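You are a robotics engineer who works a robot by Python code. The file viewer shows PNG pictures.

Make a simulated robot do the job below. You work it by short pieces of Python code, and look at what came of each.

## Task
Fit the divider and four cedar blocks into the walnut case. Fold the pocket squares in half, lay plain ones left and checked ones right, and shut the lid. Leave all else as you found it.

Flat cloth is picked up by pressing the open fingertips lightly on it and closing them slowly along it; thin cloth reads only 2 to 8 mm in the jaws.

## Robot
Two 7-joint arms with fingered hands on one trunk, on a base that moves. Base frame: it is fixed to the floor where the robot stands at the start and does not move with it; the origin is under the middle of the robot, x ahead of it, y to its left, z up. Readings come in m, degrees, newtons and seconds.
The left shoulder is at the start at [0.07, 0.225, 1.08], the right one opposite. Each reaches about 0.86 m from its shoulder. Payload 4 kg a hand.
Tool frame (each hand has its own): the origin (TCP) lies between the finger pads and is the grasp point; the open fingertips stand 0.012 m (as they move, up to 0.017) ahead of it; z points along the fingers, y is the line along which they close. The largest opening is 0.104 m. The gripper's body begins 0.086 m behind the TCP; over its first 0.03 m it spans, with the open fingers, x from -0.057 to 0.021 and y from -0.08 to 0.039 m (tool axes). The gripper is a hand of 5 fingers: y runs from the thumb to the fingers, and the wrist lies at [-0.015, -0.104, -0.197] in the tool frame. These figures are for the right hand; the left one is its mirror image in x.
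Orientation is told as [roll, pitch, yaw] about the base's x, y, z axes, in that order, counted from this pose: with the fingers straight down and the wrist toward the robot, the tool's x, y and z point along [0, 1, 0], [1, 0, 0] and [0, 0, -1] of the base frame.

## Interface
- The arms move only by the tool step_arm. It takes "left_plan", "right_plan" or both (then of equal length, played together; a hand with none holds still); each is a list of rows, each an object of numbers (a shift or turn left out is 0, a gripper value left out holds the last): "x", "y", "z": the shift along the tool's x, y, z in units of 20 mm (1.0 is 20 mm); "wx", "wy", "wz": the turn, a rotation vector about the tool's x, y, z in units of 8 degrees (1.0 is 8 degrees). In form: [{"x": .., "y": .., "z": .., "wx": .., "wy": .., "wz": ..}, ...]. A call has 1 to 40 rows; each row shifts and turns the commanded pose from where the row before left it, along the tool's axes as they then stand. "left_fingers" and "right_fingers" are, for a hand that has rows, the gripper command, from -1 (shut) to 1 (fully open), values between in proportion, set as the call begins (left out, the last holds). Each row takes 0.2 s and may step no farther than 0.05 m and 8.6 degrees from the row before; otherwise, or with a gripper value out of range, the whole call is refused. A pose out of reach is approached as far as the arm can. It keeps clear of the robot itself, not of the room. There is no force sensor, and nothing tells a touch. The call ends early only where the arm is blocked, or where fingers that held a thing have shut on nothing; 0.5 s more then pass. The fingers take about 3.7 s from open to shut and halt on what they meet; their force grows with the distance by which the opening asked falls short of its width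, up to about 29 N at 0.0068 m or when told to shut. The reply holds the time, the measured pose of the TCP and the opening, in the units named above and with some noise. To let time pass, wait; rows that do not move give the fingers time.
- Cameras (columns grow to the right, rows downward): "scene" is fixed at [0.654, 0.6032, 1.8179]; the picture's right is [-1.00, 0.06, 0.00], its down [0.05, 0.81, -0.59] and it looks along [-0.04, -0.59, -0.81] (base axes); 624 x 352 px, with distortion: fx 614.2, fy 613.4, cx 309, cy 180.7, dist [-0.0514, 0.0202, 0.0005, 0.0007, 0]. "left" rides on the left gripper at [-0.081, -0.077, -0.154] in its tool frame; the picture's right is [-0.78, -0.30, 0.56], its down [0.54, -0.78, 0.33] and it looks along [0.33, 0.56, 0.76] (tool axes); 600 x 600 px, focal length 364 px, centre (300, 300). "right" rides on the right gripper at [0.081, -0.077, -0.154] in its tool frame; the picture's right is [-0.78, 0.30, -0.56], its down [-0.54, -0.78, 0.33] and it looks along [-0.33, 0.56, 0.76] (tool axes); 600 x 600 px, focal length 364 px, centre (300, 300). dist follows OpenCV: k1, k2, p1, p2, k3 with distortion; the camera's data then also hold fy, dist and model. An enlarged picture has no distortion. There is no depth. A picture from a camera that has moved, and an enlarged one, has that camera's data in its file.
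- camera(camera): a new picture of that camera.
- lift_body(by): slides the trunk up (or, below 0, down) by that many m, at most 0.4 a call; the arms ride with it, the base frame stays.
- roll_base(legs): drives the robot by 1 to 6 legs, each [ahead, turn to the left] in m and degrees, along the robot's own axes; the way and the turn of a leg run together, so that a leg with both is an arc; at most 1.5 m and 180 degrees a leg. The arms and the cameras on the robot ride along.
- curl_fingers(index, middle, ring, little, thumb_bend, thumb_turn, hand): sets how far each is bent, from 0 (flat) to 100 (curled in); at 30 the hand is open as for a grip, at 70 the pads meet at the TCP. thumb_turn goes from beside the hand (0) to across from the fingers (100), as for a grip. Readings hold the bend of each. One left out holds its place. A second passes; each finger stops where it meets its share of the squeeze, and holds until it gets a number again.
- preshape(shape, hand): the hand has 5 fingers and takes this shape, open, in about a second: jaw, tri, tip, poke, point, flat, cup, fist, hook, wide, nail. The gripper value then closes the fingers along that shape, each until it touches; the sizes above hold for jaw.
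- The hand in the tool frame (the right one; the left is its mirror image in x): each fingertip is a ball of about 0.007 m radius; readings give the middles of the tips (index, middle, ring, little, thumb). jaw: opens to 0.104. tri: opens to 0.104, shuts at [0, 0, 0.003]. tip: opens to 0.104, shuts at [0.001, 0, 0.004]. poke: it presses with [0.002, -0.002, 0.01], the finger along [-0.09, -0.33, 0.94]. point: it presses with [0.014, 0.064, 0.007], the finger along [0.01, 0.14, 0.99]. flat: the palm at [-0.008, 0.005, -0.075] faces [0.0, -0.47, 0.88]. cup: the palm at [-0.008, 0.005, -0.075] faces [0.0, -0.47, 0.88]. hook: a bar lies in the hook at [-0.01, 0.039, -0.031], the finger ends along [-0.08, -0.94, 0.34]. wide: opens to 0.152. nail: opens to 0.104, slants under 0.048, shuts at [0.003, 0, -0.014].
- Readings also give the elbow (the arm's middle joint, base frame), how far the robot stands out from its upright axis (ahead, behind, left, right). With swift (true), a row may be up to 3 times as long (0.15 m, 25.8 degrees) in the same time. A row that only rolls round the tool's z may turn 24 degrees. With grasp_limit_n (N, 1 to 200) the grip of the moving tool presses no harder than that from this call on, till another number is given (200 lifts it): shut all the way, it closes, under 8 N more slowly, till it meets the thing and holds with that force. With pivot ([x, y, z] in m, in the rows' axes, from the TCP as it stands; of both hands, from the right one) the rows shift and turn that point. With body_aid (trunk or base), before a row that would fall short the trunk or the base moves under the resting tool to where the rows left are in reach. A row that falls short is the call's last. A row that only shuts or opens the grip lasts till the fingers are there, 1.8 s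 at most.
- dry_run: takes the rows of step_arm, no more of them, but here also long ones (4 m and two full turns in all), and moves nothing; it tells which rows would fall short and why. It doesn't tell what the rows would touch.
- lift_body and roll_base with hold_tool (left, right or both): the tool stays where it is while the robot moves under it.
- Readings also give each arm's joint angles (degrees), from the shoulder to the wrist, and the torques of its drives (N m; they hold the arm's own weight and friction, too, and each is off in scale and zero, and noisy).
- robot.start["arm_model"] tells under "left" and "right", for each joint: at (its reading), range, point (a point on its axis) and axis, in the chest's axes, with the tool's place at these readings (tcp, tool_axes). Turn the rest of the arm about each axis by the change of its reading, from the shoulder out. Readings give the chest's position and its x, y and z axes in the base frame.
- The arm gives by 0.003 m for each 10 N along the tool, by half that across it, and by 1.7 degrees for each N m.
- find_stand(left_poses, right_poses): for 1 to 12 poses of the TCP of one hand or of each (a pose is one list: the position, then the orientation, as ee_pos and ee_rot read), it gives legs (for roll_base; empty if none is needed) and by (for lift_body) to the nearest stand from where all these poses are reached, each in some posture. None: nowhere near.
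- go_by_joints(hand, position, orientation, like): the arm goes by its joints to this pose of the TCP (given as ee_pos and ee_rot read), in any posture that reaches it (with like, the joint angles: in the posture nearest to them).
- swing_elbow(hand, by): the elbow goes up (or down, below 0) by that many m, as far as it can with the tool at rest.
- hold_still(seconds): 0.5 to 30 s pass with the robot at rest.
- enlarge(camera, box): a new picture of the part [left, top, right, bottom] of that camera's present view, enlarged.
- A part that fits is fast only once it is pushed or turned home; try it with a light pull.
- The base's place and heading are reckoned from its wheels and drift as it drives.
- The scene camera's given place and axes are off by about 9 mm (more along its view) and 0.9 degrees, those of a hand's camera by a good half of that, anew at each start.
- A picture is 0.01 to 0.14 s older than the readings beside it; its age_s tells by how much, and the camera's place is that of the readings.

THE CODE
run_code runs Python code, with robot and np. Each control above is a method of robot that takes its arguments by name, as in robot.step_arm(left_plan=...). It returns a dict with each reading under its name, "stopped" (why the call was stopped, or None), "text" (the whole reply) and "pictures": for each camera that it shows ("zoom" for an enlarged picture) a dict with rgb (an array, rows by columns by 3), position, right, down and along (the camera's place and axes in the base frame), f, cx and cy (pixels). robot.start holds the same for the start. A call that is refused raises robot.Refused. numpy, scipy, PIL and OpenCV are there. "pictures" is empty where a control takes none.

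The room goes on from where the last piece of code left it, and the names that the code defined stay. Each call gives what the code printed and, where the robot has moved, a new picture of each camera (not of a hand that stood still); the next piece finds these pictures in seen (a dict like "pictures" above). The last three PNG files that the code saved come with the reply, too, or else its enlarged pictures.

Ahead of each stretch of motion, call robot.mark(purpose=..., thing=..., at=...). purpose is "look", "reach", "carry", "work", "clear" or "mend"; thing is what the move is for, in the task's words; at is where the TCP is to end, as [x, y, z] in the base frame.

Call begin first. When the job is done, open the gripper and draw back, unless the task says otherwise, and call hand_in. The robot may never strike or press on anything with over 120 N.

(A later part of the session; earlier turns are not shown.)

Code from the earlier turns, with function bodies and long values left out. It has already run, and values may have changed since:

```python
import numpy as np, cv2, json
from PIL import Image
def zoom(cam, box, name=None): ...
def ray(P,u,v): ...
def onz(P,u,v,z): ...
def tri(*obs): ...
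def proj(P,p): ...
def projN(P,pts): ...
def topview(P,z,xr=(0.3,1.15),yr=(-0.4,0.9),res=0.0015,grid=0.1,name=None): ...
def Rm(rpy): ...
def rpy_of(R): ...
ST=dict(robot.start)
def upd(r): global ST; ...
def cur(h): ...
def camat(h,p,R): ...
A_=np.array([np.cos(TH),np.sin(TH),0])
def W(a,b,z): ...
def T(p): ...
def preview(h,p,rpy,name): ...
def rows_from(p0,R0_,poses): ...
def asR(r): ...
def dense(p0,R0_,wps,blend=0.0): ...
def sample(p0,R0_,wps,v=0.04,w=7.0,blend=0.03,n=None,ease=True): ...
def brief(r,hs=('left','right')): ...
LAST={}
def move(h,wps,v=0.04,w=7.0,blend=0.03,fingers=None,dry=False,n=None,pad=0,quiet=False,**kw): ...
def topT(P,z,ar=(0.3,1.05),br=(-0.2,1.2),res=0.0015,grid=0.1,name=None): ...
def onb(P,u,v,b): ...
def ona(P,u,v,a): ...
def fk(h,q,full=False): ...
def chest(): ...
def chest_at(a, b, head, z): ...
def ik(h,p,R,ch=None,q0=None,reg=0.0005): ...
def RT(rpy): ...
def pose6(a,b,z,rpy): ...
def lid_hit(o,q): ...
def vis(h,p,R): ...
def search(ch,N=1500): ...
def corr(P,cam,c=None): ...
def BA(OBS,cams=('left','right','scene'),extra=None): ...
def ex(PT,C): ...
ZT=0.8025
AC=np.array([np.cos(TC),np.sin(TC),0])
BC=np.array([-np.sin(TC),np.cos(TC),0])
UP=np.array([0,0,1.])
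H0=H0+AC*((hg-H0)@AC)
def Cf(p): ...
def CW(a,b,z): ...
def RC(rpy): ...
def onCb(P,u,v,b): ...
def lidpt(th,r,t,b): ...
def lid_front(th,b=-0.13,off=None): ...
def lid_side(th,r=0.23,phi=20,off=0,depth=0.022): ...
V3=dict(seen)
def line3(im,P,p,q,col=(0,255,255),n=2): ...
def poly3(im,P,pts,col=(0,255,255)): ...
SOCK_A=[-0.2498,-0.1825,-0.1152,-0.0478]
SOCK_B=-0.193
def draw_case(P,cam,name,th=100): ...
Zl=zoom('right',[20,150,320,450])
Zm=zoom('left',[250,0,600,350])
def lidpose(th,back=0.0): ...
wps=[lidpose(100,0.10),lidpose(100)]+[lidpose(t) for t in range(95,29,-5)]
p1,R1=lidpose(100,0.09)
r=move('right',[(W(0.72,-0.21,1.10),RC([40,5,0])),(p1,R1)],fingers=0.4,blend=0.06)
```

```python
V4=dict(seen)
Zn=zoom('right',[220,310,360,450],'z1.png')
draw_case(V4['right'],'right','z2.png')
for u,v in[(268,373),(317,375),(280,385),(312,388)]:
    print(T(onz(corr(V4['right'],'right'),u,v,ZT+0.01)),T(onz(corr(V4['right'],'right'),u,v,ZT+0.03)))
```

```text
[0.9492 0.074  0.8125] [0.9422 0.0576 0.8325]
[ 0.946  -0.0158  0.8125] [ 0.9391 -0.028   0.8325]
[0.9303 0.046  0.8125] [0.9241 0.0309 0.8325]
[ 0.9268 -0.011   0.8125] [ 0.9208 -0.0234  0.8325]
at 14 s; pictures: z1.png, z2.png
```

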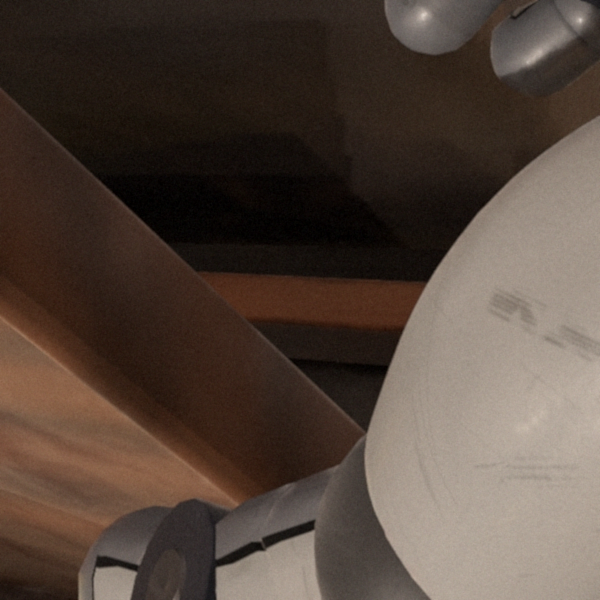

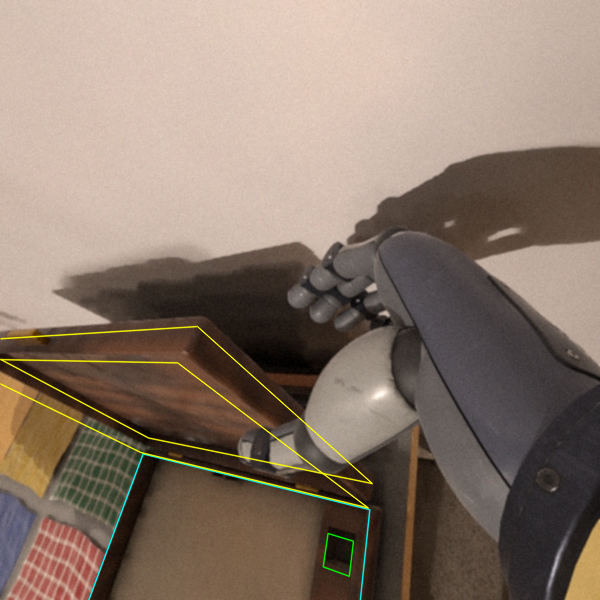

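```python
def lidpose(th,back=0.0):
    p,R=lid_side(th,phi=25,off=np.interp(th,[25,100],[15,0]),depth=0.028)
    return p-R[:,2]*back+AC*0.002,R
def grip(h,g,rows=1,**kw):
    r=upd(robot.step_arm(**{h+'_plan':[dict(x=0.)]*rows,h+'_fingers':g},**kw));return r
r=move('right',[lidpose(100)],v=0.025,fingers=0.15)
r=grip('right',-0.45,grasp_limit_n=12);brief(r,('right',));print(r['right_fingertips'])
G1=robot.camera(camera='right')['pictures']['right'];Image.fromarray(G1['rgb']).save('z1.png')
robot.mark(purpose='work',thing='lid',at=[float(x) for x in lidpose(32)[0]])
r=move('right',[lidpose(t) for t in range(98,74,-2)],v=0.015,w=4,blend=0);print(r['right_joint torques'],r['right_fingertips'])
```

```text
right pos [ 0.8116 -0.2618  1.0626] T [ 0.8477 -0.0933  1.0626] rot [64.6, 9.9, -13.4] w 0.0608 q [59.5, 28.8, -27.9, 60.9, 90.6, -68.4, 30.2] elb [0.393, -0.348, 1.057]
stopped None clock 15.6 chest [0.2038, 0.1164, 1.191] base [0.2065, 0.1166, -19.3]
right pos [ 0.8116 -0.262   1.0629] T [ 0.8477 -0.0935  1.0629] rot [64.6, 9.9, -13.4] w 0.0282 q [59.5, 28.8, -27.9, 60.8, 90.7, -68.4, 30.2] elb [0.393, -0.348, 1.057]
stopped None clock 16.8 chest [0.2037, 0.1163, 1.191] base [0.2065, 0.1166, -19.3]
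[[0.0058, 0.0219, 0.0038], [-0.0113, 0.0226, 0.0046], [-0.0276, 0.0215, -0.0003], [-0.0423, 0.0244, -0.0123], [0.0, -0.0221, 0.0032]]
right pos [ 0.7183 -0.2392  1.0645] T [ 0.7517 -0.0899  1.0645] rot [65.0, -9.2, -13.7] w 0.0274 q [34.5, 39.3, -15.8, 94.5, 93.4, -54.0, 25.7] elb [0.2809, -0.366, 0.989]
stopped None clock 18.8 chest [0.2038, 0.1163, 1.191] base [0.2065, 0.1166, -19.3]
[13.52, 5.69, 7.07, 3.87, 0.61, 0.85, -0.12] [[0.0058, 0.0219, 0.0038], [-0.0114, 0.0209, 0.0043], [-0.0276, 0.0215, -0.0003], [-0.0423, 0.0244, -0.0123], [0.0, -0.0221, 0.0032]]
at 19 s; pictures: scene, right, z1.png
```

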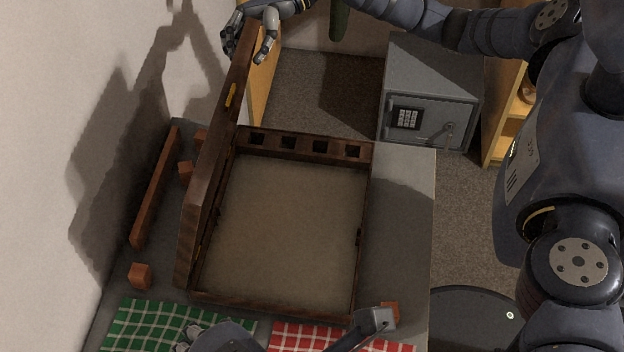

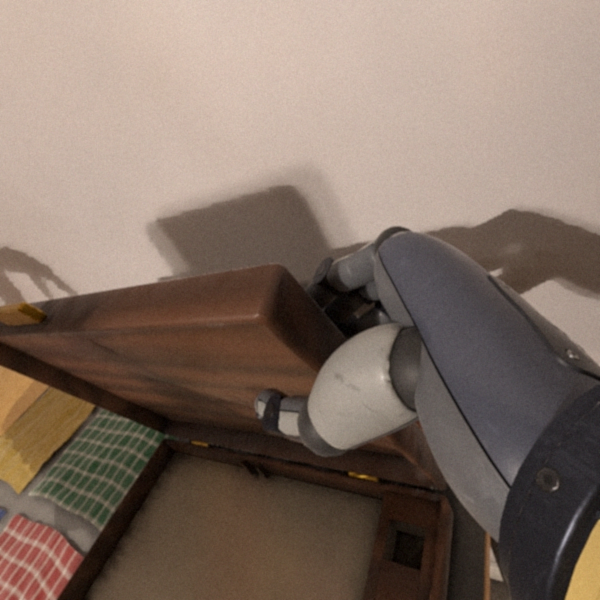

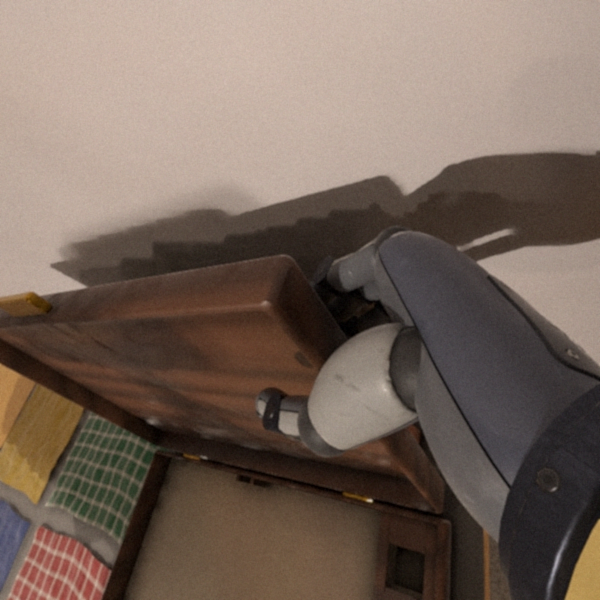

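```python
V5=dict(seen)
Zo=zoom('scene',[110,105,260,305]);
Zp=zoom('scene',[140,110,244,190],'z1.png')
Zq=zoom('scene',[100,215,244,296],'z2.png')
draw_case(V5['right'],'right','z3.png',th=76)
# lid top corner in tool frame, before and after
for P,(u,v) in((G1,(270,304)),(V5['right'],(261,318))):
    print(Cf(onCb(corr(P,'right'),u,v,-0.219)))
```

```text
[ 0.0591 -0.219   1.1221]
[-0.0644 -0.219   1.1222]
at 19 s; pictures: z1.png, z2.png, z3.png
```

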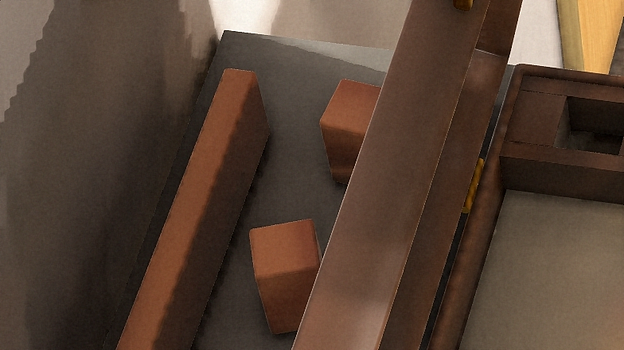

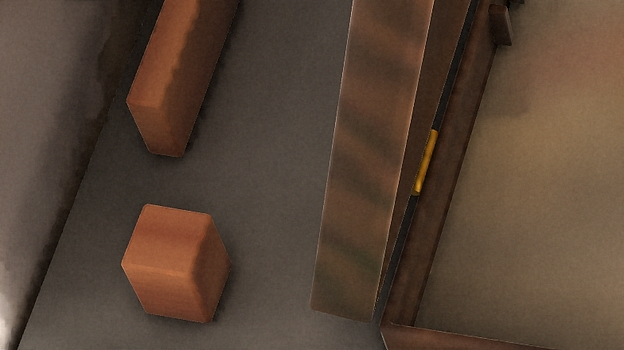

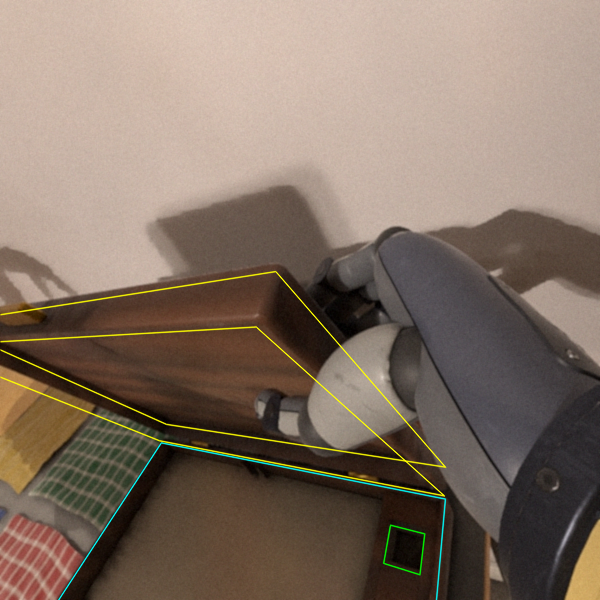

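```python
r=move('right',[lidpose(t) for t in range(74,29,-2)],v=0.018,w=5,blend=0);print(r['right_joint torques'],r['right_fingertips'])
V6={'right':robot.camera(camera='right')['pictures']['right']}
Zp=zoom('scene',[140,110,244,190],'z1.png')
draw_case(V6['right'],'right','z3.png',th=30)
```

```text
right pos [ 0.5726 -0.2048  0.964 ] T [ 0.6021 -0.0855  0.964 ] rot [65.2, -45.8, -13.4] w 0.0299 q [-8.0, 21.0, 12.1, 108.0, 117.9, -56.6, -41.6] elb [0.133, -0.227, 0.885]
stopped None clock 21.6 chest [0.2037, 0.1163, 1.1911] base [0.2065, 0.1166, -19.3]
[6.11, 4.73, 3.78, 5.81, 1.13, 0.09, -0.02] [[0.0058, 0.0219, 0.0038], [-0.0114, 0.0209, 0.0043], [-0.0276, 0.0215, -0.0003], [-0.0423, 0.0244, -0.0123], [-0.0006, -0.0214, 0.003]]
at 22 s; pictures: scene, right, z1.png, z3.png
```

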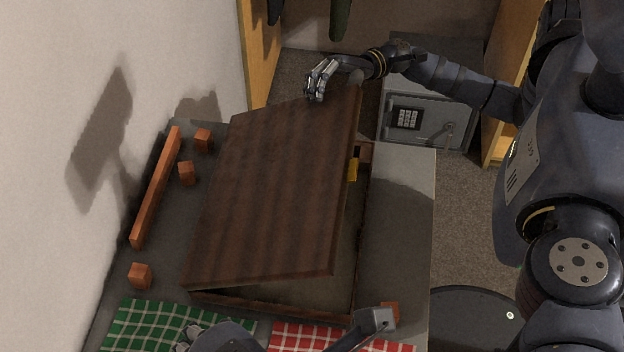

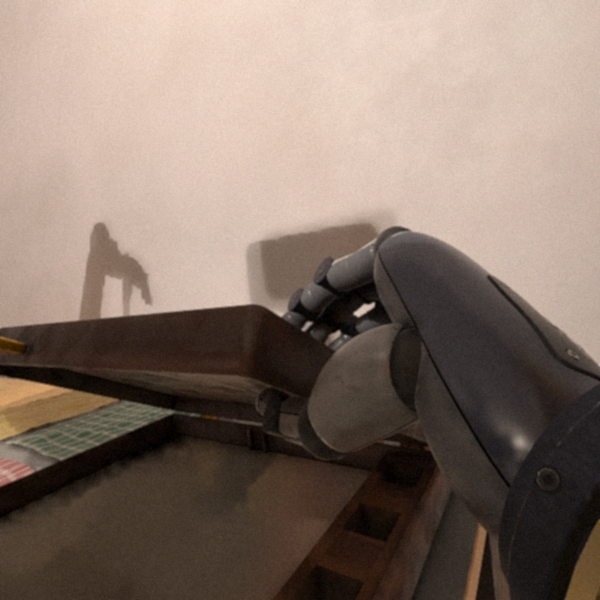

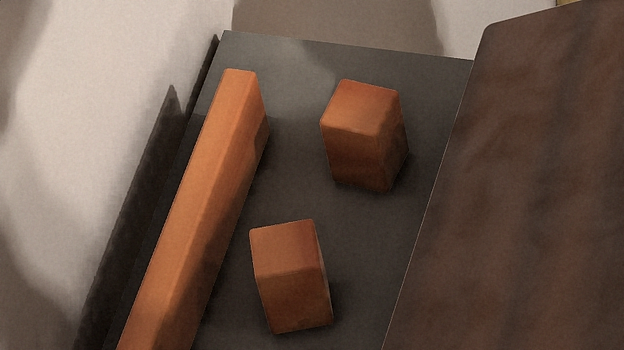

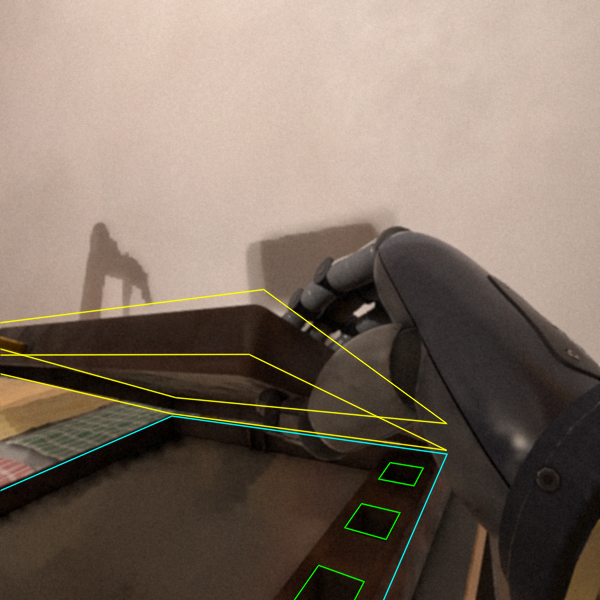

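```python
Pp=corr(Zp,'scene');Pq=corr(Zq,'scene')
def height(P,top,bot,z0=ZT):
    b=onz(P,*bot,z0);o,d=ray(P,*top)
    s=((b-o)[:2]@d[:2])/(d[:2]@d[:2]);return (o+d*s)[2]-z0
print('h blk3',height(Pp,(256,279),(271,335)),height(Pp,(320,266),(334,324)),'h blk4',height(Pp,(320,122),(333,180)),height(Pp,(376,134),(387,193)))
print('h div',height(Pq,(127,100),(151,154)),height(Pq,(160,108),(182,157)),height(Pp,(254,70),(269,128)))
def sq(P,pts,z):
    q=np.array([T(onz(P,u,v,z)) for u,v in pts]);c=q.mean(0)
    e=np.roll(q,-1,0)-q
    ang=[(np.degrees(np.arctan2(x[1],x[0]))+45)%90-45 for x in e]
    print('c',c,'sides',np.linalg.norm(e,axis=1),'ang',np.round(ang,1));return c,np.mean(ang)
B2=sq(Pq,[(146,204),(210,213),(193,282),(121,263)],0.8465)
B3=sq(Pp,[(249,229),(312,218),(320,266),(256,279)],0.8465)
B4=sq(Pp,[(342,79),(399,91),(376,134),(320,122)],0.8465)
for P,u,v in[(Pp,224,69),(Pp,254,70),(Pq,127,100),(Pq,160,108)]: print(T(onz(P,u,v,0.8465)))
print(T(onz(Pq,151,154,ZT)),T(onz(Pq,182,157,ZT)))
print('table far corner',T(onz(Pp,223,30,ZT)),T(onz(Pp,103,349,ZT)),T(onz(Pq,20,349,ZT)))
```

```text
h blk3 0.04353563513499614 0.04502494349505681 h blk4 0.04374596754710869 0.04448487599806061
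h div 0.046128289461255134 0.042366911588968104 0.043448218849604925
c [0.8962 0.2522 0.8465] sides [0.0278 0.0321 0.0323 0.0281] ang [-1.   4.2 -7.8 -3.8]
c [0.8716 0.0115 0.8465] sides [0.0292 0.0288 0.0293 0.0298] ang [20.6 21.5 22.5 21.1]
c [ 0.8577 -0.0769  0.8465] sides [0.0293 0.0283 0.0285 0.0283] ang [-7.4 -9.5 -7.4 -7.8]
[ 0.9283 -0.0913  0.8465]
[ 0.9137 -0.0926  0.8465]
[0.9337 0.189  0.8465]
[0.9185 0.1909 0.8465]
[0.9331 0.1903 0.8025] [0.919  0.1899 0.8025]
table far corner [ 0.9542 -0.1539  0.8025] [0.9562 0.0491 0.8025] [0.9593 0.2892 0.8025]
at 22 s; pictures: none, as the robot has not moved
```

```python
def toolcam(h,P):
    # the picture's camera expressed in the tool frame (present pose)
    p,R=cur(h);Q=corr(P,h);Q=dict(Q)
    Q['position']=R.T@(Q['position']-p)
    for k in('right','down','along'): Q[k]=R.T@Q[k]
    return Q
Zr=zoom('right',[240,210,420,390],'z1.png')
Zs=zoom('scene',[280,30,420,110],'z2.png')
Zt=zoom('left',[170,190,310,330],'z3.png')
for h,Z in(('right',Zr),('left',Zt)):
    Q=toolcam(h,Z);print(h,Q['position'],Q['along'],[np.round(proj(Q,t)) for t in ST[h+'_fingertips']])
```

```text
right [ 0.0812 -0.0776 -0.1576] [-0.3423  0.5612  0.7536] [array([175., 403.]), array([249., 459.]), array([337., 495.]), array([448., 506.]), array([124., 663.])]
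left [-0.0832 -0.0788 -0.1492] [0.3327 0.5576 0.7605] [array([450., 369.]), array([353., 433.]), array([246., 484.]), array([ 78., 512.]), array([ 697., 1291.])]
at 22 s; pictures: z1.png, z2.png, z3.png
```

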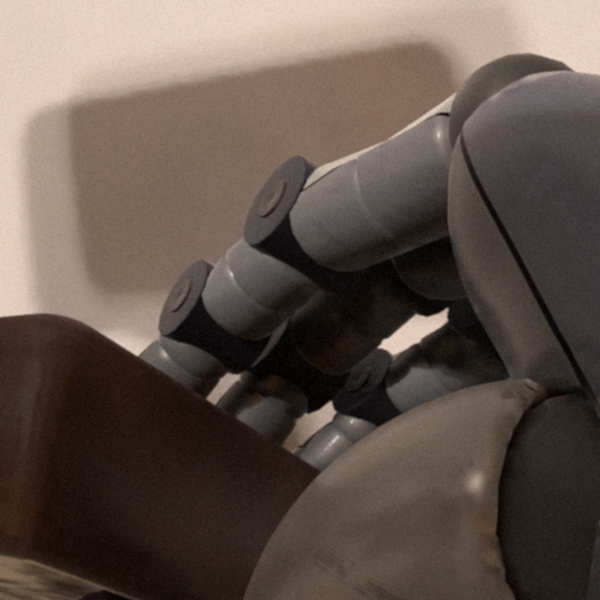

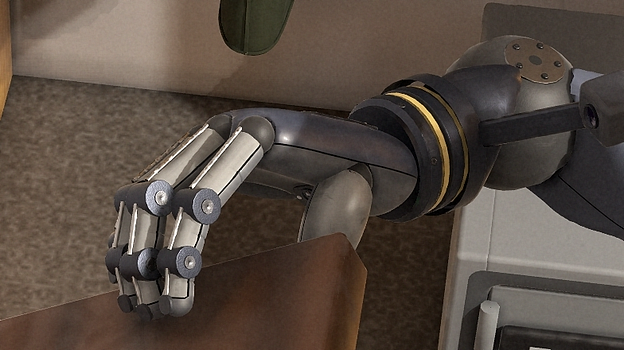

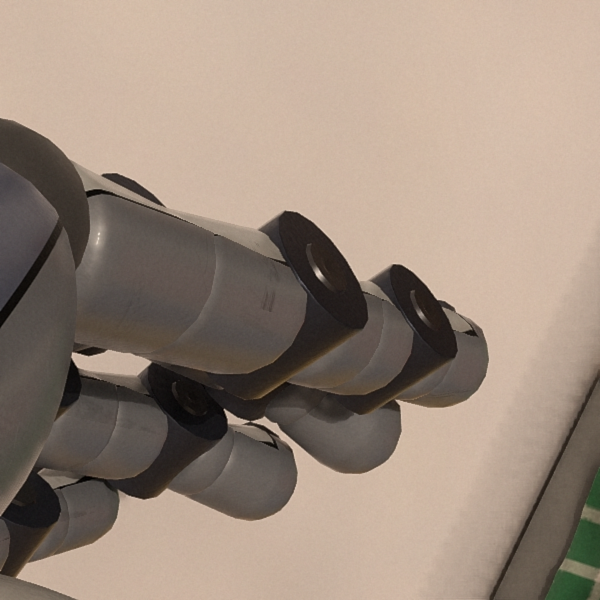

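```python
def onplane(P,u,v,n,c):
    o,d=ray(P,u,v);n=np.array(n,float);return o+d*(c-o@n)/(d@n)
Q=toolcam('right',Zr)
print('w.028 PIP',onplane(Q,272,198,[1,0,0],0.016),'DIP',onplane(Q,180,296,[1,0,0],0.015))
Qs=toolcam('right',Zs);Qs=corr(Zs,'scene')
p,R=cur('right')
for nm,a,b in(('PIP',(272,198),(207,207)),('DIP',(180,296),(188,263))):
    x,e=tri((corr(Zr,'right'),*a),(Qs,*b));print(nm,R.T@(x-p),e)
Q=toolcam('left',Zt)
print('open PIP',onplane(Q,323,268,[1,0,0],-0.016),'DIP',onplane(Q,426,309,[1,0,0],-0.015))
q=None
for nm,(a,b,z,rpy) in dict(b2=(0.8962,0.2522,0.835,[0,-10,-2]),b3=(0.8716,0.0115,0.835,[0,-10,-68.6]),b3b=(0.8716,0.0115,0.835,[0,-10,21]),b4=(0.8577,-0.0769,0.835,[0,-15,-8]),b4b=(0.8577,-0.0769,0.835,[0,-15,-98]),dv=(0.922,0.049,0.835,[0,-25,-1]),dv15=(0.922,0.049,0.835,[0,-15,-1])).items():
    q,e,P=ik('left',W(a,b,z),RT(rpy),None,[70,30,-45,60,60,-90,40]);print(nm,np.round(q),round(e,4),'sh',T(P[1]),'elb',T(P[3]),'wr',T(P[5]))
```

```text
w.028 PIP [ 0.016   0.0447 -0.0262] DIP [ 0.015   0.0354 -0.0036]
PIP [ 0.0194  0.0384 -0.0331] [0.0001553392693240318, 0.00015533926932408208]
DIP [ 0.017   0.0322 -0.0083] [0.00017010644487315145, 0.0001701064448733977]
open PIP [-0.016   0.0456 -0.037 ] DIP [-0.015   0.0533 -0.0139]
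b2 [ 52.  29. -59.  77.  20. -59.  54.] 0.0 sh [0.2752 0.3687 1.1912] elb [0.5311 0.4822 1.0153] wr [0.7598 0.272  1.011 ]
b3 [ 63.  -3. -49.  29.  77. -49. -51.] 0.0001 sh [0.2752 0.3687 1.1912] elb [0.5682 0.2963 1.0562] wr [0.8355 0.1446 1.011 ]
b3b [ 66. -19. -73.  26.  11. -71.  86.] 0.0001 sh [0.2752 0.3687 1.1912] elb [0.5377 0.205  1.0745] wr [ 0.7383 -0.0236  1.011 ]
b4 [ 63. -19. -74.  31.   7. -53.  70.] 0.0001 sh [0.2752 0.3687 1.1912] elb [0.5311 0.2061 1.0592] wr [ 0.7094 -0.0409  0.9984]
b4b [ 71. -17. -40.   4.  88. -59. -91.] 0.057 sh [0.2752 0.3687 1.1912] elb [0.5587 0.2385 1.0815] wr [0.8233 0.0935 1.0078]
dv [ 58.  -1. -70.  48.  -7. -54.  78.] 0.0 sh [0.2752 0.3687 1.1912] elb [0.5521 0.3054 1.0219] wr [0.7444 0.0671 0.9696]
dv15 [ 62.  -3. -69.  42.   8. -54.  68.] 0.0 sh [0.2752 0.3687 1.1912] elb [0.5615 0.2918 1.0448] wr [0.7704 0.0666 0.9984]
at 22 s; pictures: none, as the robot has not moved
```

```python
Q=toolcam('left',LAST.get('left',V3['left']))
print('thumb IP open',onplane(toolcam('left',V3['left']),318,467,[1,0,0],-0.011))
print('thumb IP .028',onplane(toolcam('right',V6['right']),272,404,[1,0,0],0.011))
def hand_spheres(h,p,R,wd):
    s=-1 if h=='left' else 1
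    t=wd/2+0.007;f=(0.104-wd)/0.076
    S=[]
    for x,dz,dy in((0.006,0.004,0),(-0.011,0.004,0.005),(-0.028,0,0.005),(-0.043,-0.015,0.003)):
        S.append(((x,t,dz),0.007))
        S.append(((x+0.002,0.053-0.021*f+dy,-0.014+0.006*f+dz-0.004),0.009))
        S.append(((x+0.003,0.046-0.007*f+dy,-0.037+0.004*f+dz-0.004),0.011))
        S.append(((x+0.004,0.025,-0.085),0.014))
    S+=[((0,-t,0.003),0.007),((0,-0.056+0.024*f,-0.022),0.011),((0,-0.052+0.012*f,-0.052),0.016),((0,-0.048,-0.085),0.022),
        ((-0.017,-0.025,-0.115),0.04),((-0.015,-0.071,-0.153),0.042),((-0.015,-0.104,-0.197),0.043),((0.088,-0.088,-0.168),0.025)]
    return [(p+R@(np.array(c)*[s,1,1]),r) for c,r in S]
def arm_spheres(P):
    return [(P[3]+(P[5]-P[3])*t,0.058-0.016*t) for t in np.linspace(0,1,8)]+[(P[1]+(P[3]-P[1])*t,0.062) for t in np.linspace(0.3,1,6)]
def d_box(x,lo,hi):
    d=np.maximum(np.maximum(np.array(lo)-x,x-np.array(hi)),0)
    return np.linalg.norm(d) if d.any() else -min((x-np.array(lo)).min(),(np.array(hi)-x).min())
def d_lid(x,th):
    t=np.radians(th);e=-AC*np.cos(t)+UP*np.sin(t);n=AC*np.sin(t)+UP*np.cos(t);d=x-H0
    l=np.array([d@e,d@BC,d@n])
    if th<60: return d_box(l,[0,-0.22,0],[0.297,0.175,0.025])
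    return min(d_box(l,[0,-0.22,0.018],[0.297,0.175,0.025]),d_box(l,[0,-0.22,0],[0.297,-0.213,0.025]),d_box(l,[0,0.168,0],[0.297,0.175,0.025]),d_box(l,[0.29,-0.22,0],[0.297,0.175,0.025]),d_box(l,[0,-0.22,0],[0.007,0.175,0.025]))
def clear(h,p,R,wd,th,P=None):
    hs=hand_spheres(h,np.array(p),asR(R),wd)
    o=dict(hand_lid=min(d_lid(c,th)-r for c,r in hs),wall=min(0.958-c@A_-r for c,r in hs),table=min(c[2]-r-ZT for c,r in hs))
    if P is not None: o['arm_lid']=min(d_lid(c,th)-r for c,r in arm_spheres(P))
    return {k:round(float(v),3) for k,v in o.items()}
def RTy(yaw,pitch=0,roll=0):
    # yaw in the table frame, then tilt about the hand's own axes
    return RT([roll,pitch,yaw])
cands=dict(b2=(0.8962,0.2522,0.835,RTy(-2,-5),.045),b3=(0.8716,0.0115,0.835,RTy(-68.6,-10,10),.045),b3b=(0.8716,0.0115,0.835,RTy(21,0,-25),.045),b4=(0.8577,-0.0769,0.835,RTy(-8,0,-25),.042),
  b4b=(0.8577,-0.0769,0.835,RTy(-8,-8,-15),.042),b4c=(0.8577,-0.0769,0.835,RTy(-98,-15,30),.042),dv=(0.922,0.049,0.835,RTy(-1,-25),.026),dv15=(0.922,0.049,0.835,RTy(-1,-15),.026),dv35=(0.922,0.049,0.835,RTy(-1,-35),.026))
for nm,(a,b,z,R,wd) in cands.items():
    q,e,P=ik('left',W(a,b,z),R,None,[70,30,-45,60,60,-90,40]);print(nm,np.round(q),round(e,4),'elb',T(P[3]),clear('left',W(a,b,z),R,wd,28,P),clear('left',W(a,b,z),R,wd,13,P))
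```

```text
thumb IP open [-0.011  -0.0541 -0.0235]
thumb IP .028 [ 0.011  -0.0263 -0.0133]
b2 [ 54.  28. -59.  73.  26. -62.  49.] 0.0 elb [0.5401 0.474  1.0237] {'hand_lid': 0.024, 'wall': 0.008, 'table': 0.02, 'arm_lid': 0.057} {'hand_lid': 0.028, 'wall': 0.008, 'table': 0.02, 'arm_lid': 0.095}
b3 [ 60.   3. -58.  45.  66. -42. -37.] 0.0 elb [0.5647 0.3289 1.0364] {'hand_lid': 0.023, 'wall': 0.032, 'table': 0.017, 'arm_lid': -0.004} {'hand_lid': 0.027, 'wall': 0.032, 'table': 0.017, 'arm_lid': 0.06}
b3b [ 56.  -1. -61.  56.  12. -63.  92.] 0.0 elb [0.5485 0.3095 1.0148] {'hand_lid': 0.01, 'wall': 0.04, 'table': 0.014, 'arm_lid': -0.034} {'hand_lid': 0.013, 'wall': 0.04, 'table': 0.014, 'arm_lid': 0.03}
b4 [ 61. -11. -58.  34.  34. -42.  52.] 0.0001 elb [0.5479 0.2494 1.0472] {'hand_lid': 0.006, 'wall': 0.038, 'table': 0.014, 'arm_lid': -0.015} {'hand_lid': 0.011, 'wall': 0.038, 'table': 0.014, 'arm_lid': 0.059}
b4b [ 61. -12. -65.  39.  19. -46.  63.] 0.0 elb [0.5441 0.245  1.0438] {'hand_lid': 0.002, 'wall': 0.044, 'table': 0.019, 'arm_lid': -0.017} {'hand_lid': 0.003, 'wall': 0.044, 'table': 0.019, 'arm_lid': 0.055}
b4c [ 61.  -9. -56.  29.  91. -36. -93.] 0.0002 elb [0.5516 0.2658 1.0417] {'hand_lid': -0.026, 'wall': 0.066, 'table': 0.016, 'arm_lid': -0.02} {'hand_lid': 0.001, 'wall': 0.066, 'table': 0.016, 'arm_lid': 0.054}
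dv [ 58.  -1. -70.  48.  -7. -54.  78.] 0.0 elb [0.5521 0.3054 1.0219] {'hand_lid': 0.022, 'wall': -0.003, 'table': 0.014, 'arm_lid': -0.032} {'hand_lid': 0.026, 'wall': -0.003, 'table': 0.014, 'arm_lid': 0.037}
dv15 [ 62.  -3. -69.  42.   8. -54.  68.] 0.0 elb [0.5615 0.2918 1.0448] {'hand_lid': 0.04, 'wall': -0.009, 'table': 0.017, 'arm_lid': -0.016} {'hand_lid': 0.043, 'wall': -0.009, 'table': 0.017, 'arm_lid': 0.059}
dv35 [ 54.  -1. -71.  50. -24. -53.  89.] 0.0 elb [0.5398 0.3091 1.0021] {'hand_lid': -0.016, 'wall': 0.001, 'table': 0.012, 'arm_lid': -0.057} {'hand_lid': 0.007, 'wall': 0.001, 'table': 0.012, 'arm_lid': 0.012}
at 22 s; pictures: none, as the robot has not moved
```

```python
def d_case(x): return d_box(Cf(x),[-0.297,-0.22,ZT],[0,0.175,0.836])
def d_table(x): return d_box(T(x),[0.37,-0.14,0.77],[0.96,0.85,ZT])
def lidpose(th,back=0.0):
    p,R=lid_side(th,phi=25,off=np.interp(th,[15,25,100],[21,15,0]),depth=0.028)
    return p-R[:,2]*back+AC*0.002,R
for th in(20,17,15):
    p,R=lidpose(th);q,e,P=ik('right',p,R)
    hs=hand_spheres('right',p,R,0.028)
    print(th,np.round(q),e,'case',min(d_case(c)-r for c,r in hs),'table',min(d_table(c)-r for c,r in hs+arm_spheres(P)),T(P[3]),T(P[5]))
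def move2(wl,wr,v=0.04,w=7.0,blend=0.03,fl=None,fr=None,dry=False,vr=None,wr_=None,quiet=False,n=None,**kw):
    pl,Rl=cur('left');pr,Rr=cur('right')
    if n is None: n=max(len(sample(pl,Rl,wl,v,w,blend)),len(sample(pr,Rr,wr,vr or v,wr_ or w,blend)))
    rl=rows_from(pl,Rl,sample(pl,Rl,wl,v,w,blend,n));rr=rows_from(pr,Rr,sample(pr,Rr,wr,vr or v,wr_ or w,blend,n))
    if dry:
        r=robot.dry_run(left_plan=rl,right_plan=rr);print(n,r['text']);return r
    for i in range(0,n,40):
        a=dict(left_plan=rl[i:i+40],right_plan=rr[i:i+40])
        if fl is not None:a['left_fingers']=fl
        if fr is not None:a['right_fingers']=fr
        r=upd(robot.step_arm(**a,**kw))
        if r['stopped']:break
    if not quiet: brief(r)
    return r
Rb2=RTy(-2,-10);pb2=W(0.8962,0.2522,0.834)
pre=W(0.875,0.2522,0.915)
r=move2([(pre,Rb2)],[lidpose(t) for t in range(28,14,-1)],dry=True)
```

```text
20 [-10.  16.  14. 103. 122. -64. -56.] 1.5995284712860325e-05 case 0.06142500627256989 table 0.07339534213399942 [ 0.165  -0.1662  0.8768] [ 0.4588 -0.2663  0.8891]
17 [-11.  15.  15. 101. 123. -66. -59.] 3.861565874492651e-05 case 0.04987248986268643 table 0.06708630840448197 [ 0.1632 -0.1603  0.8755] [ 0.4552 -0.2662  0.8754]
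15 [-11.  14.  15.  99. 124. -67. -61.] 6.542799284613382e-05 case 0.04218379277550073 table 0.06304266016386247 [ 0.1626 -0.1567  0.8747] [ 0.4532 -0.2662  0.8661]
13 every row is in reach
left fingertips at the last pose, as now bent (base frame): [[0.962, 0.051, 0.923], [0.968, 0.068, 0.922], [0.972, 0.084, 0.926], [0.969, 0.1, 0.944], [0.852, 0.085, 0.903]]
right fingertips at the last pose, as now bent (base frame): [[0.558, -0.195, 0.929], [0.569, -0.205, 0.92], [0.577, -0.218, 0.913], [0.581, -0.237, 0.91], [0.537, -0.194, 0.891]]
at 22 s; pictures: scene
```

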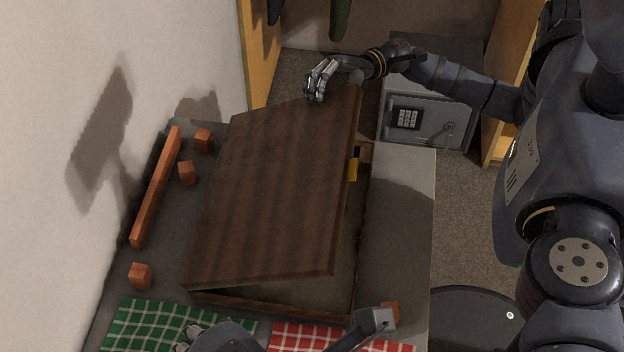

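```python
def gval(wd): return float(np.clip(wd/0.0525-1,-1,1))
robot.mark(purpose='reach',thing='cedar block',at=[float(x) for x in pb2])
r=move2([(pre,Rb2)],[lidpose(t) for t in range(28,11,-1)],fl=gval(0.046))
print(r['left_fingertips'])
```

```text
left pos [0.9075 0.0703 0.9147] T [0.8748 0.2513 0.9147] rot [0.1, -10.0, -13.7] w 0.0454 q [64.3, 36.9, -69.6, 89.3, 29.9, -67.3, 60.6] elb [0.641, 0.396, 1.078]
right pos [ 0.5452 -0.1986  0.8986] T [ 0.574  -0.0849  0.8986] rot [64.9, -57.4, -13.4] w 0.0295 q [-10.4, 12.3, 15.9, 96.3, 124.8, -71.1, -66.3] elb [0.134, -0.178, 0.871]
stopped None clock 24.7 chest [0.2037, 0.1162, 1.1905] base [0.2065, 0.1166, -19.3]
[[-0.0057, 0.0301, 0.0036], [0.0106, 0.0302, 0.0031], [0.0264, 0.0312, -0.0002], [0.0419, 0.0336, -0.0119], [0.0005, -0.0314, 0.003]]
at 25 s; pictures: scene, right, left
```

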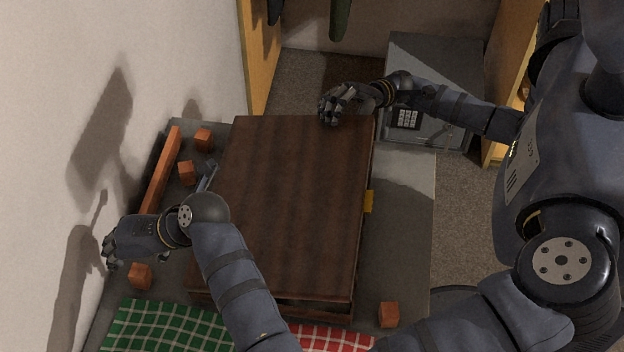

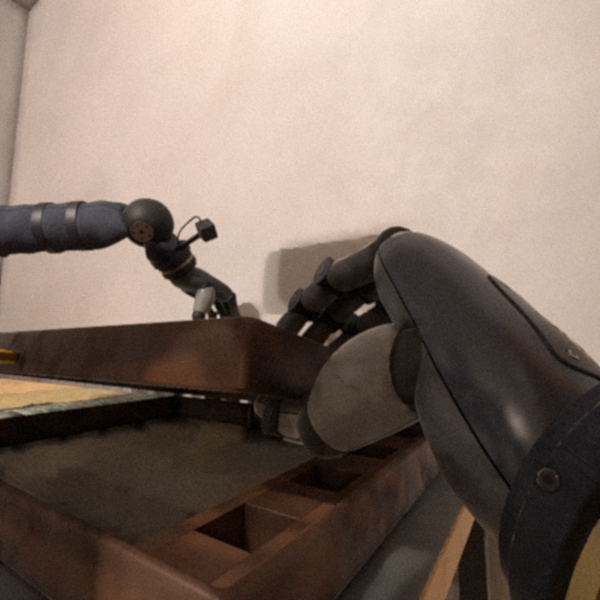

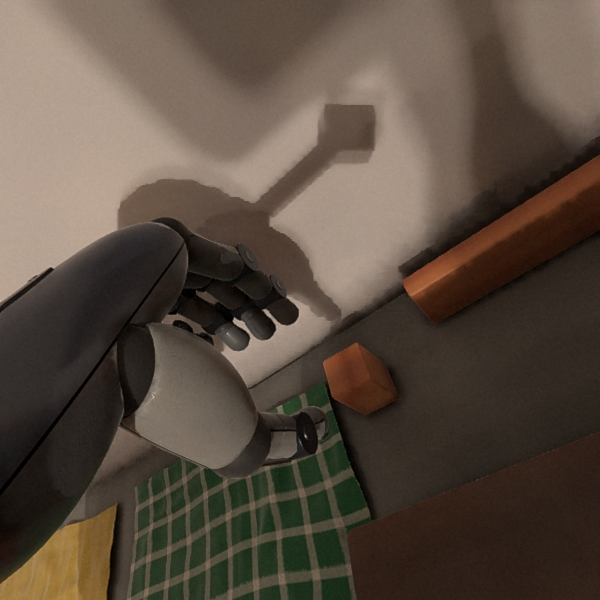

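```python
V7=dict(seen)
def bright(im,g=0.65): return np.clip(255*(im/255.)**g,0,255).astype(np.uint8)
def zoomb(cam,box,name,g=0.65):
    z=zoom(cam,box);Image.fromarray(bright(z['rgb'],g)).save(name);return z
Zu=zoomb('left',[300,250,470,420],'z1.png')
Zv=zoomb('left',[205,270,345,460],'z2.png')
Q=toolcam('left',Zv);print([np.round(proj(Q,t)) for t in ST['left_fingertips']],Zv['f'])
```

```text
[array([334., 137.]), array([263., 182.]), array([187., 216.]), array([ 79., 231.]), array([413., 487.])] 1149.7
at 25 s; pictures: z1.png, z2.png
```

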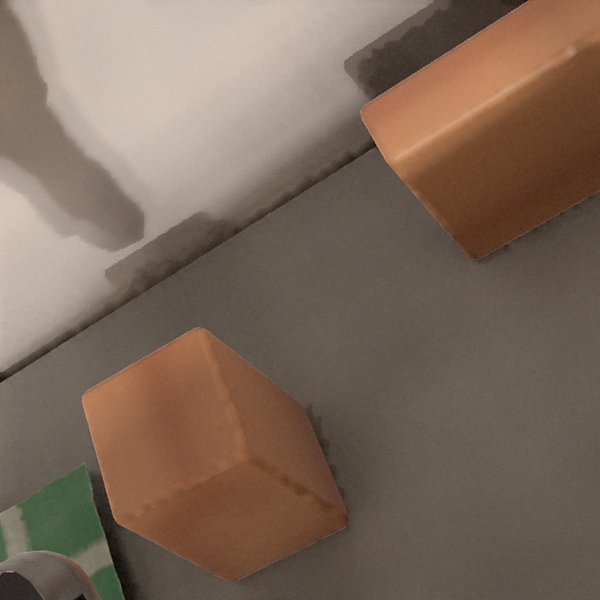

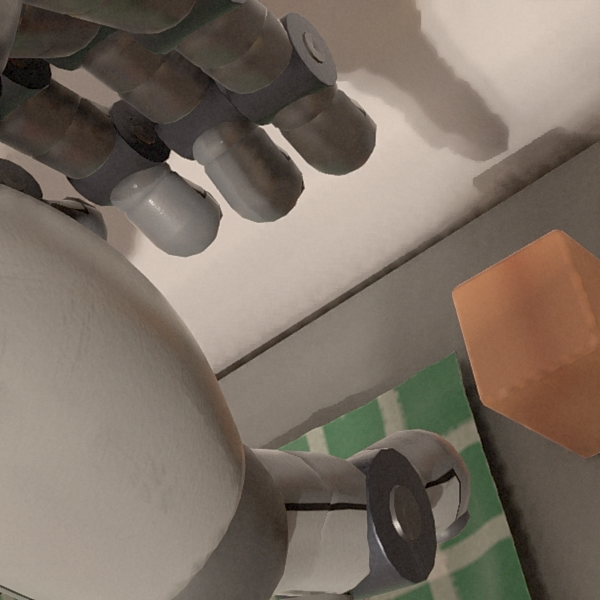

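```python
Pu=corr(Zu,'left')
B2l=sq(Pu,[(80,396),(203,324),(247,458),(115,522)],0.8465)
print('bottom',T(onz(Pu,233,583,ZT)),T(onz(Pu,350,524,ZT)),'top near',T(onz(Pu,115,522,0.8465)),T(onz(Pu,247,458,0.8465)))
print('h',height(Pu,(115,522),(233,583)),height(Pu,(247,458),(350,524)))
print('div',T(onz(Pu,358,110,0.8465)),T(onz(Pu,393,165,0.8465)),T(onz(Pu,476,261,ZT)),height(Pu,(393,165),(476,261)))
print('table back edge',T(onz(Pu,0,383,ZT)),T(onz(Pu,373,149,ZT)))
print('wall shadow line',T(onz(Pu,0,374,ZT)))
P7=corr(V7['left'],'left');print('div edge',T(onz(P7,599,156,0.8465)),T(onz(P7,599,220,ZT)))
```

```text
c [0.8989 0.2506 0.8465] sides [0.0301 0.03   0.029  0.0287] ang [-2.7 -4.6 -5.1 -2.6]
bottom [0.8848 0.265  0.8025] [0.8836 0.2367 0.8025] top near [0.8855 0.266  0.8465] [0.8829 0.2371 0.8465]
h 0.0455985238987584 0.04337767108505697
div [0.9359 0.188  0.8465] [0.92   0.188  0.8465] [0.9204 0.1878 0.8025] 0.043392999417675826
table back edge [0.9637 0.3058 0.8025] [0.9604 0.1934 0.8025]
wall shadow line [0.9662 0.3051 0.8025]
div edge [0.931  0.0574 0.8465] [0.9227 0.0664 0.8025]
at 25 s; pictures: none, as the robot has not moved
```

```python
Rb2=RTy(-3.7,-5);pb2=W(0.899,0.2506,0.835)-Rb2[:,0]*0.002
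print(clear('left',pb2,Rb2,0.046,10))
for b,yaw in((0.17,-90),(0.17,-105),(0.08,-90),(-0.01,-90)):
    Rs=RTy(yaw,-5);ps=W(0.432,b,0.836)
    q,e,P=ik('left',ps,Rs,None,[40,60,-30,120,90,-70,-20]);print(b,yaw,np.round(q),e,T(P[3]),clear('left',ps,Rs,0.046,10,P))
    r=move('left',[(pb2+UP*0.04,Rb2),(pb2,Rb2),(pb2+UP*0.06,Rb2),(W(0.65,0.3,0.98),RTy(yaw/2,-5)),(ps+UP*0.12,Rs),(ps,Rs)],dry=True)
```

```text
{'hand_lid': 0.031, 'wall': 0.004, 'table': 0.02}
0.17 -90 [ 14.  47. -55. 141.  48. -63. -12.] 2.4292549507255363e-05 [0.3752 0.5876 0.964 ] {'hand_lid': 0.025, 'wall': 0.468, 'table': 0.021, 'arm_lid': 0.087}
20 left hand would fall short: row 14, 15, 16 (row 14: joint 4 at its end (1 is at the shoulder); short by 0.027 m and 4.0 degrees; another posture of the arm reaches the last pose; with body_aid the robot looks for a place from which the rows are in reach)
left fingertips at the last pose, as now bent (base frame): [[0.446, 0.052, 0.835], [0.462, 0.048, 0.836], [0.478, 0.045, 0.839], [0.492, 0.041, 0.851], [0.464, 0.11, 0.831]]
0.17 -105 [ 20.  45. -55. 136.  63. -66. -30.] 3.064225046808002e-05 [0.3978 0.5778 0.9658] {'hand_lid': 0.026, 'wall': 0.437, 'table': 0.021, 'arm_lid': 0.073}
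21 left hand would fall short: row 17 (row 17: joint 4 at its end (1 is at the shoulder); short by 0.032 m and 6.0 degrees; another posture of the arm reaches the last pose; with body_aid the robot looks for a place from which the rows are in reach)
left fingertips at the last pose, as now bent (base frame): [[0.439, 0.056, 0.835], [0.454, 0.048, 0.836], [0.468, 0.04, 0.839], [0.481, 0.033, 0.851], [0.471, 0.107, 0.831]]
0.08 -90 [ 24.  29. -65. 133.  38. -70.  -3.] 3.411086549061341e-05 [0.4211 0.4936 0.9215] {'hand_lid': 0.022, 'wall': 0.468, 'table': 0.021, 'arm_lid': 0.063}
21 every row is in reach
left fingertips at the last pose, as now bent (base frame): [[0.427, -0.036, 0.835], [0.444, -0.04, 0.836], [0.46, -0.044, 0.839], [0.474, -0.048, 0.851], [0.446, 0.022, 0.831]]
-0.01 -90 [ 31.  13. -72. 121.  34. -72.   3.] 6.148222483422258e-06 [0.4531 0.4019 0.9139] {'hand_lid': 0.02, 'wall': 0.468, 'table': 0.021, 'arm_lid': 0.026}
23 every row is in reach
left fingertips at the last pose, as now bent (base frame): [[0.409, -0.124, 0.835], [0.426, -0.128, 0.836], [0.442, -0.132, 0.839], [0.456, -0.136, 0.851], [0.428, -0.066, 0.83]]
at 25 s; pictures: scene
```

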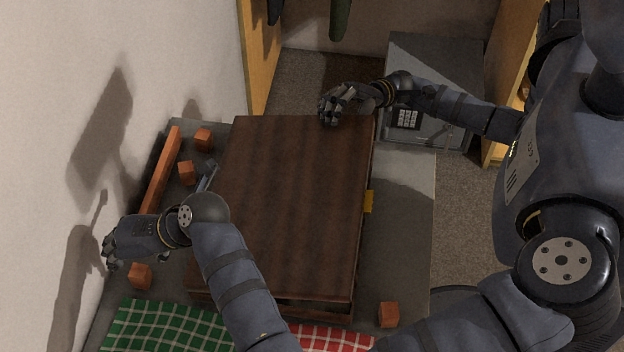

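```python
r=move('left',[(pb2+UP*0.035,Rb2),(pb2,Rb2)],v=0.02,blend=0.015)
r=grip('left',-1,grasp_limit_n=10);brief(r,('left',));print(r['left_fingertips'])
Image.fromarray(bright(robot.camera(camera='left')['pictures']['left']['rgb'])).save('z1.png')
Rs=RTy(-90,-5);ps=W(0.432,-0.03,0.836)
robot.mark(purpose='carry',thing='cedar block',at=[float(x) for x in ps])
if r['left_gripper_width']>0.02:
    r=move('left',[(pb2+UP*0.04-A_*0.005,Rb2),(W(0.84,0.235,0.94),RTy(-12,-5))],v=0.03,blend=0.02)
```

```text
left pos [0.9312 0.0635 0.8352] T [0.8994 0.2494 0.8352] rot [-0.1, -5.2, -15.5] w 0.0454 q [60.7, 30.4, -70.4, 72.6, 32.3, -56.9, 53.5] elb [0.639, 0.362, 1.052]
stopped None clock 26.4 chest [0.2034, 0.1163, 1.1905] base [0.2065, 0.1166, -19.3]
left pos [0.9311 0.0637 0.8356] T [0.8993 0.2496 0.8356] rot [-0.1, -5.2, -15.4] w 0.0245 q [60.7, 30.4, -70.4, 72.6, 32.3, -56.9, 53.5] elb [0.639, 0.363, 1.052]
stopped None clock 28.1 chest [0.2033, 0.1163, 1.1905] base [0.2065, 0.1166, -19.3]
[[-0.0057, 0.0187, 0.0039], [0.011, 0.0213, 0.0038], [0.0264, 0.0135, 0.0], [0.0438, 0.0163, -0.0124], [0.001, -0.0206, 0.004]]
left pos [0.8704 0.0611 0.9403] T [0.8403 0.2349 0.9403] rot [0.1, -5.0, -23.4] w 0.0247 q [67.2, 39.1, -68.9, 94.5, 41.4, -69.0, 50.8] elb [0.643, 0.406, 1.094]
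stopped None clock 29.8 chest [0.2033, 0.1163, 1.1909] base [0.2065, 0.1166, -19.3]
at 30 s; pictures: scene, left, z1.png
```

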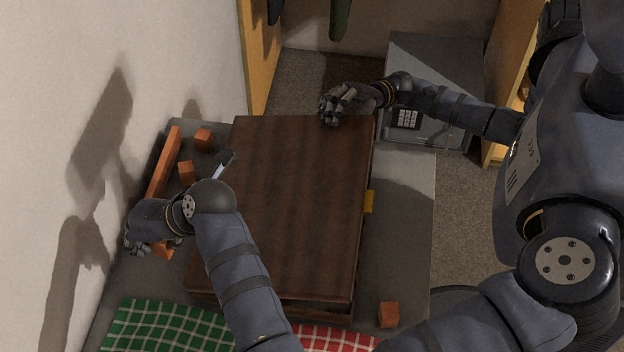

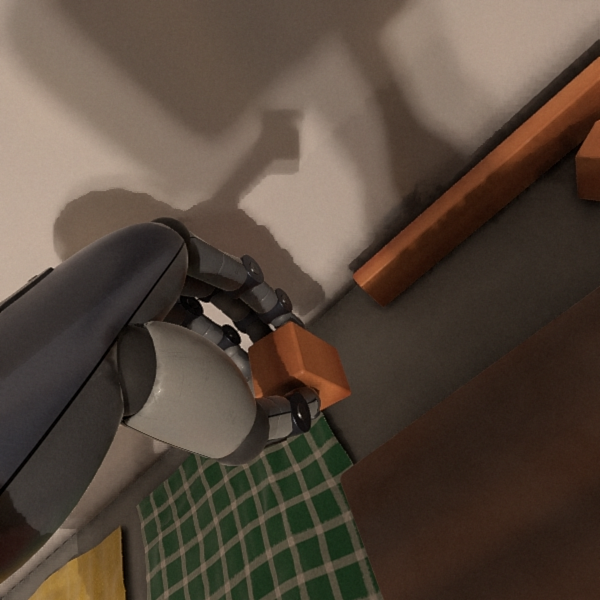

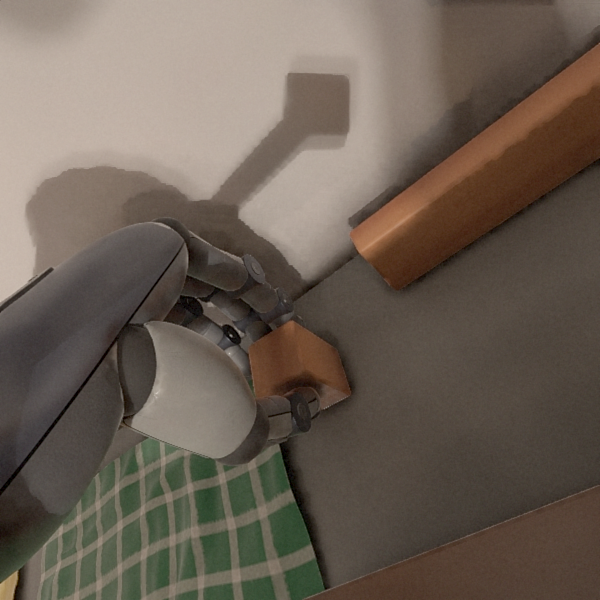

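```python
Zw=zoomb('left',[240,305,360,425],'z1.png')
def box_edges(c,R,h):
    V=[c+R@(np.array([i,j,k])*h) for i in(-1,1) for j in(-1,1) for k in(-1,1)]
    E=[(a,b) for a in range(8) for b in range(a+1,8) if bin(a^b).count('1')==1]
    return V,E
def draw_box(im,P,c,R,h,col=(0,255,255)):
    V,E=box_edges(np.array(c),R,np.array(h))
    for a,b in E: line3(im,P,V[a],V[b],col)
HB=np.array([0.01475,0.01475,0.022])
# expected pose in the tool frame from the grasp
cb=Rb2.T@(W(0.899,0.2506,ZT+0.022)-W(0.8993,0.2496,0.8356));Rb=Rb2.T@RTy(-3.7)
im=bright(Zw['rgb']);draw_box(im,toolcam('left',Zw),cb,Rb,HB);Image.fromarray(im).save('z2.png')
```

```text
at 30 s; pictures: z1.png, z2.png
```

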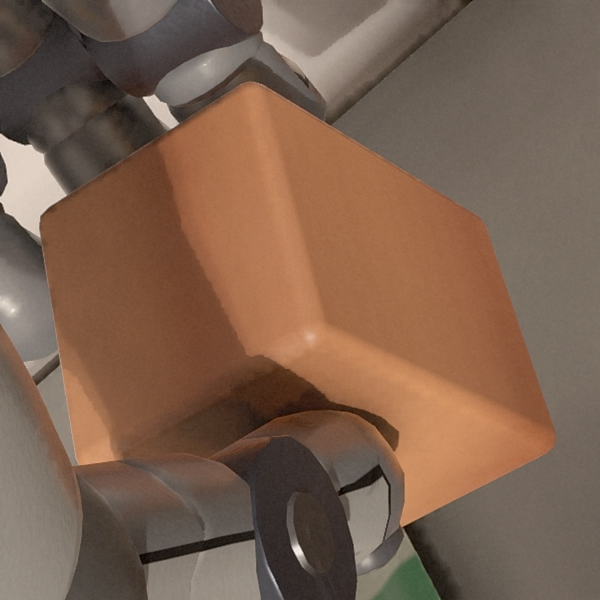

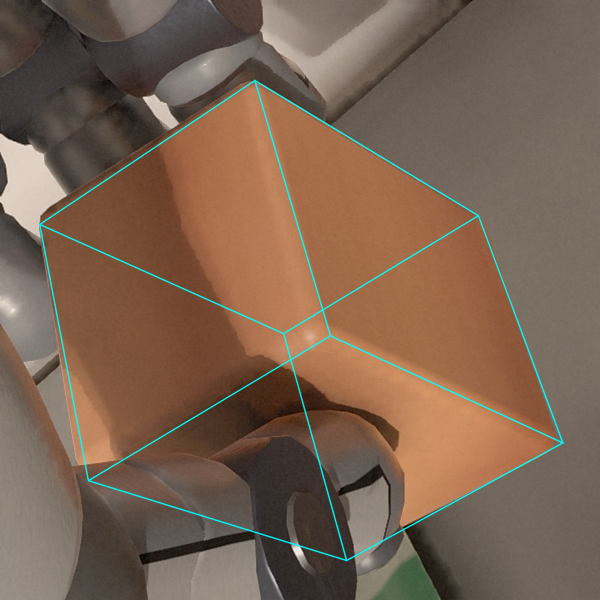

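```python
def armP(h):
    c,Rc=chest();t,Rt,P,Ax=fk(h,ST[h+'_joint angles'],True);return (Rc@P.T).T+c
def chk(h,th):
    p,R=cur(h);return clear(h,p,R,ST[h+'_gripper_width'],th,armP(h))
wps=[(W(0.70,0.15,0.975),RTy(-45,-5)),(W(0.47,-0.02,0.975),RTy(-88,-5)),(W(0.435,-0.03,0.93),Rs),(ps+UP*0.035,Rs)]
r=move('left',wps,dry=True)
if 'every row' in r['text']:
    r=move('left',wps,blend=0.03);print(chk('left',10))
```

```text
16 every row is in reach
left fingertips at the last pose, as now bent (base frame): [[0.407, -0.134, 0.87], [0.423, -0.139, 0.87], [0.44, -0.135, 0.873], [0.455, -0.139, 0.885], [0.421, -0.096, 0.867]]
left pos [ 0.4156 -0.1158  0.8715] T [ 0.4304 -0.0299  0.8715] rot [-0.1, -5.0, -101.8] w 0.024 q [58.6, 11.7, -91.1, 120.7, 41.2, -60.8, 27.8] elb [0.623, 0.259, 1.021]
stopped None clock 33.5 chest [0.2032, 0.1163, 1.1913] base [0.2065, 0.1166, -19.3]
{'hand_lid': 0.022, 'wall': 0.469, 'table': 0.057, 'arm_lid': 0.064}
at 33 s; pictures: scene, left
```

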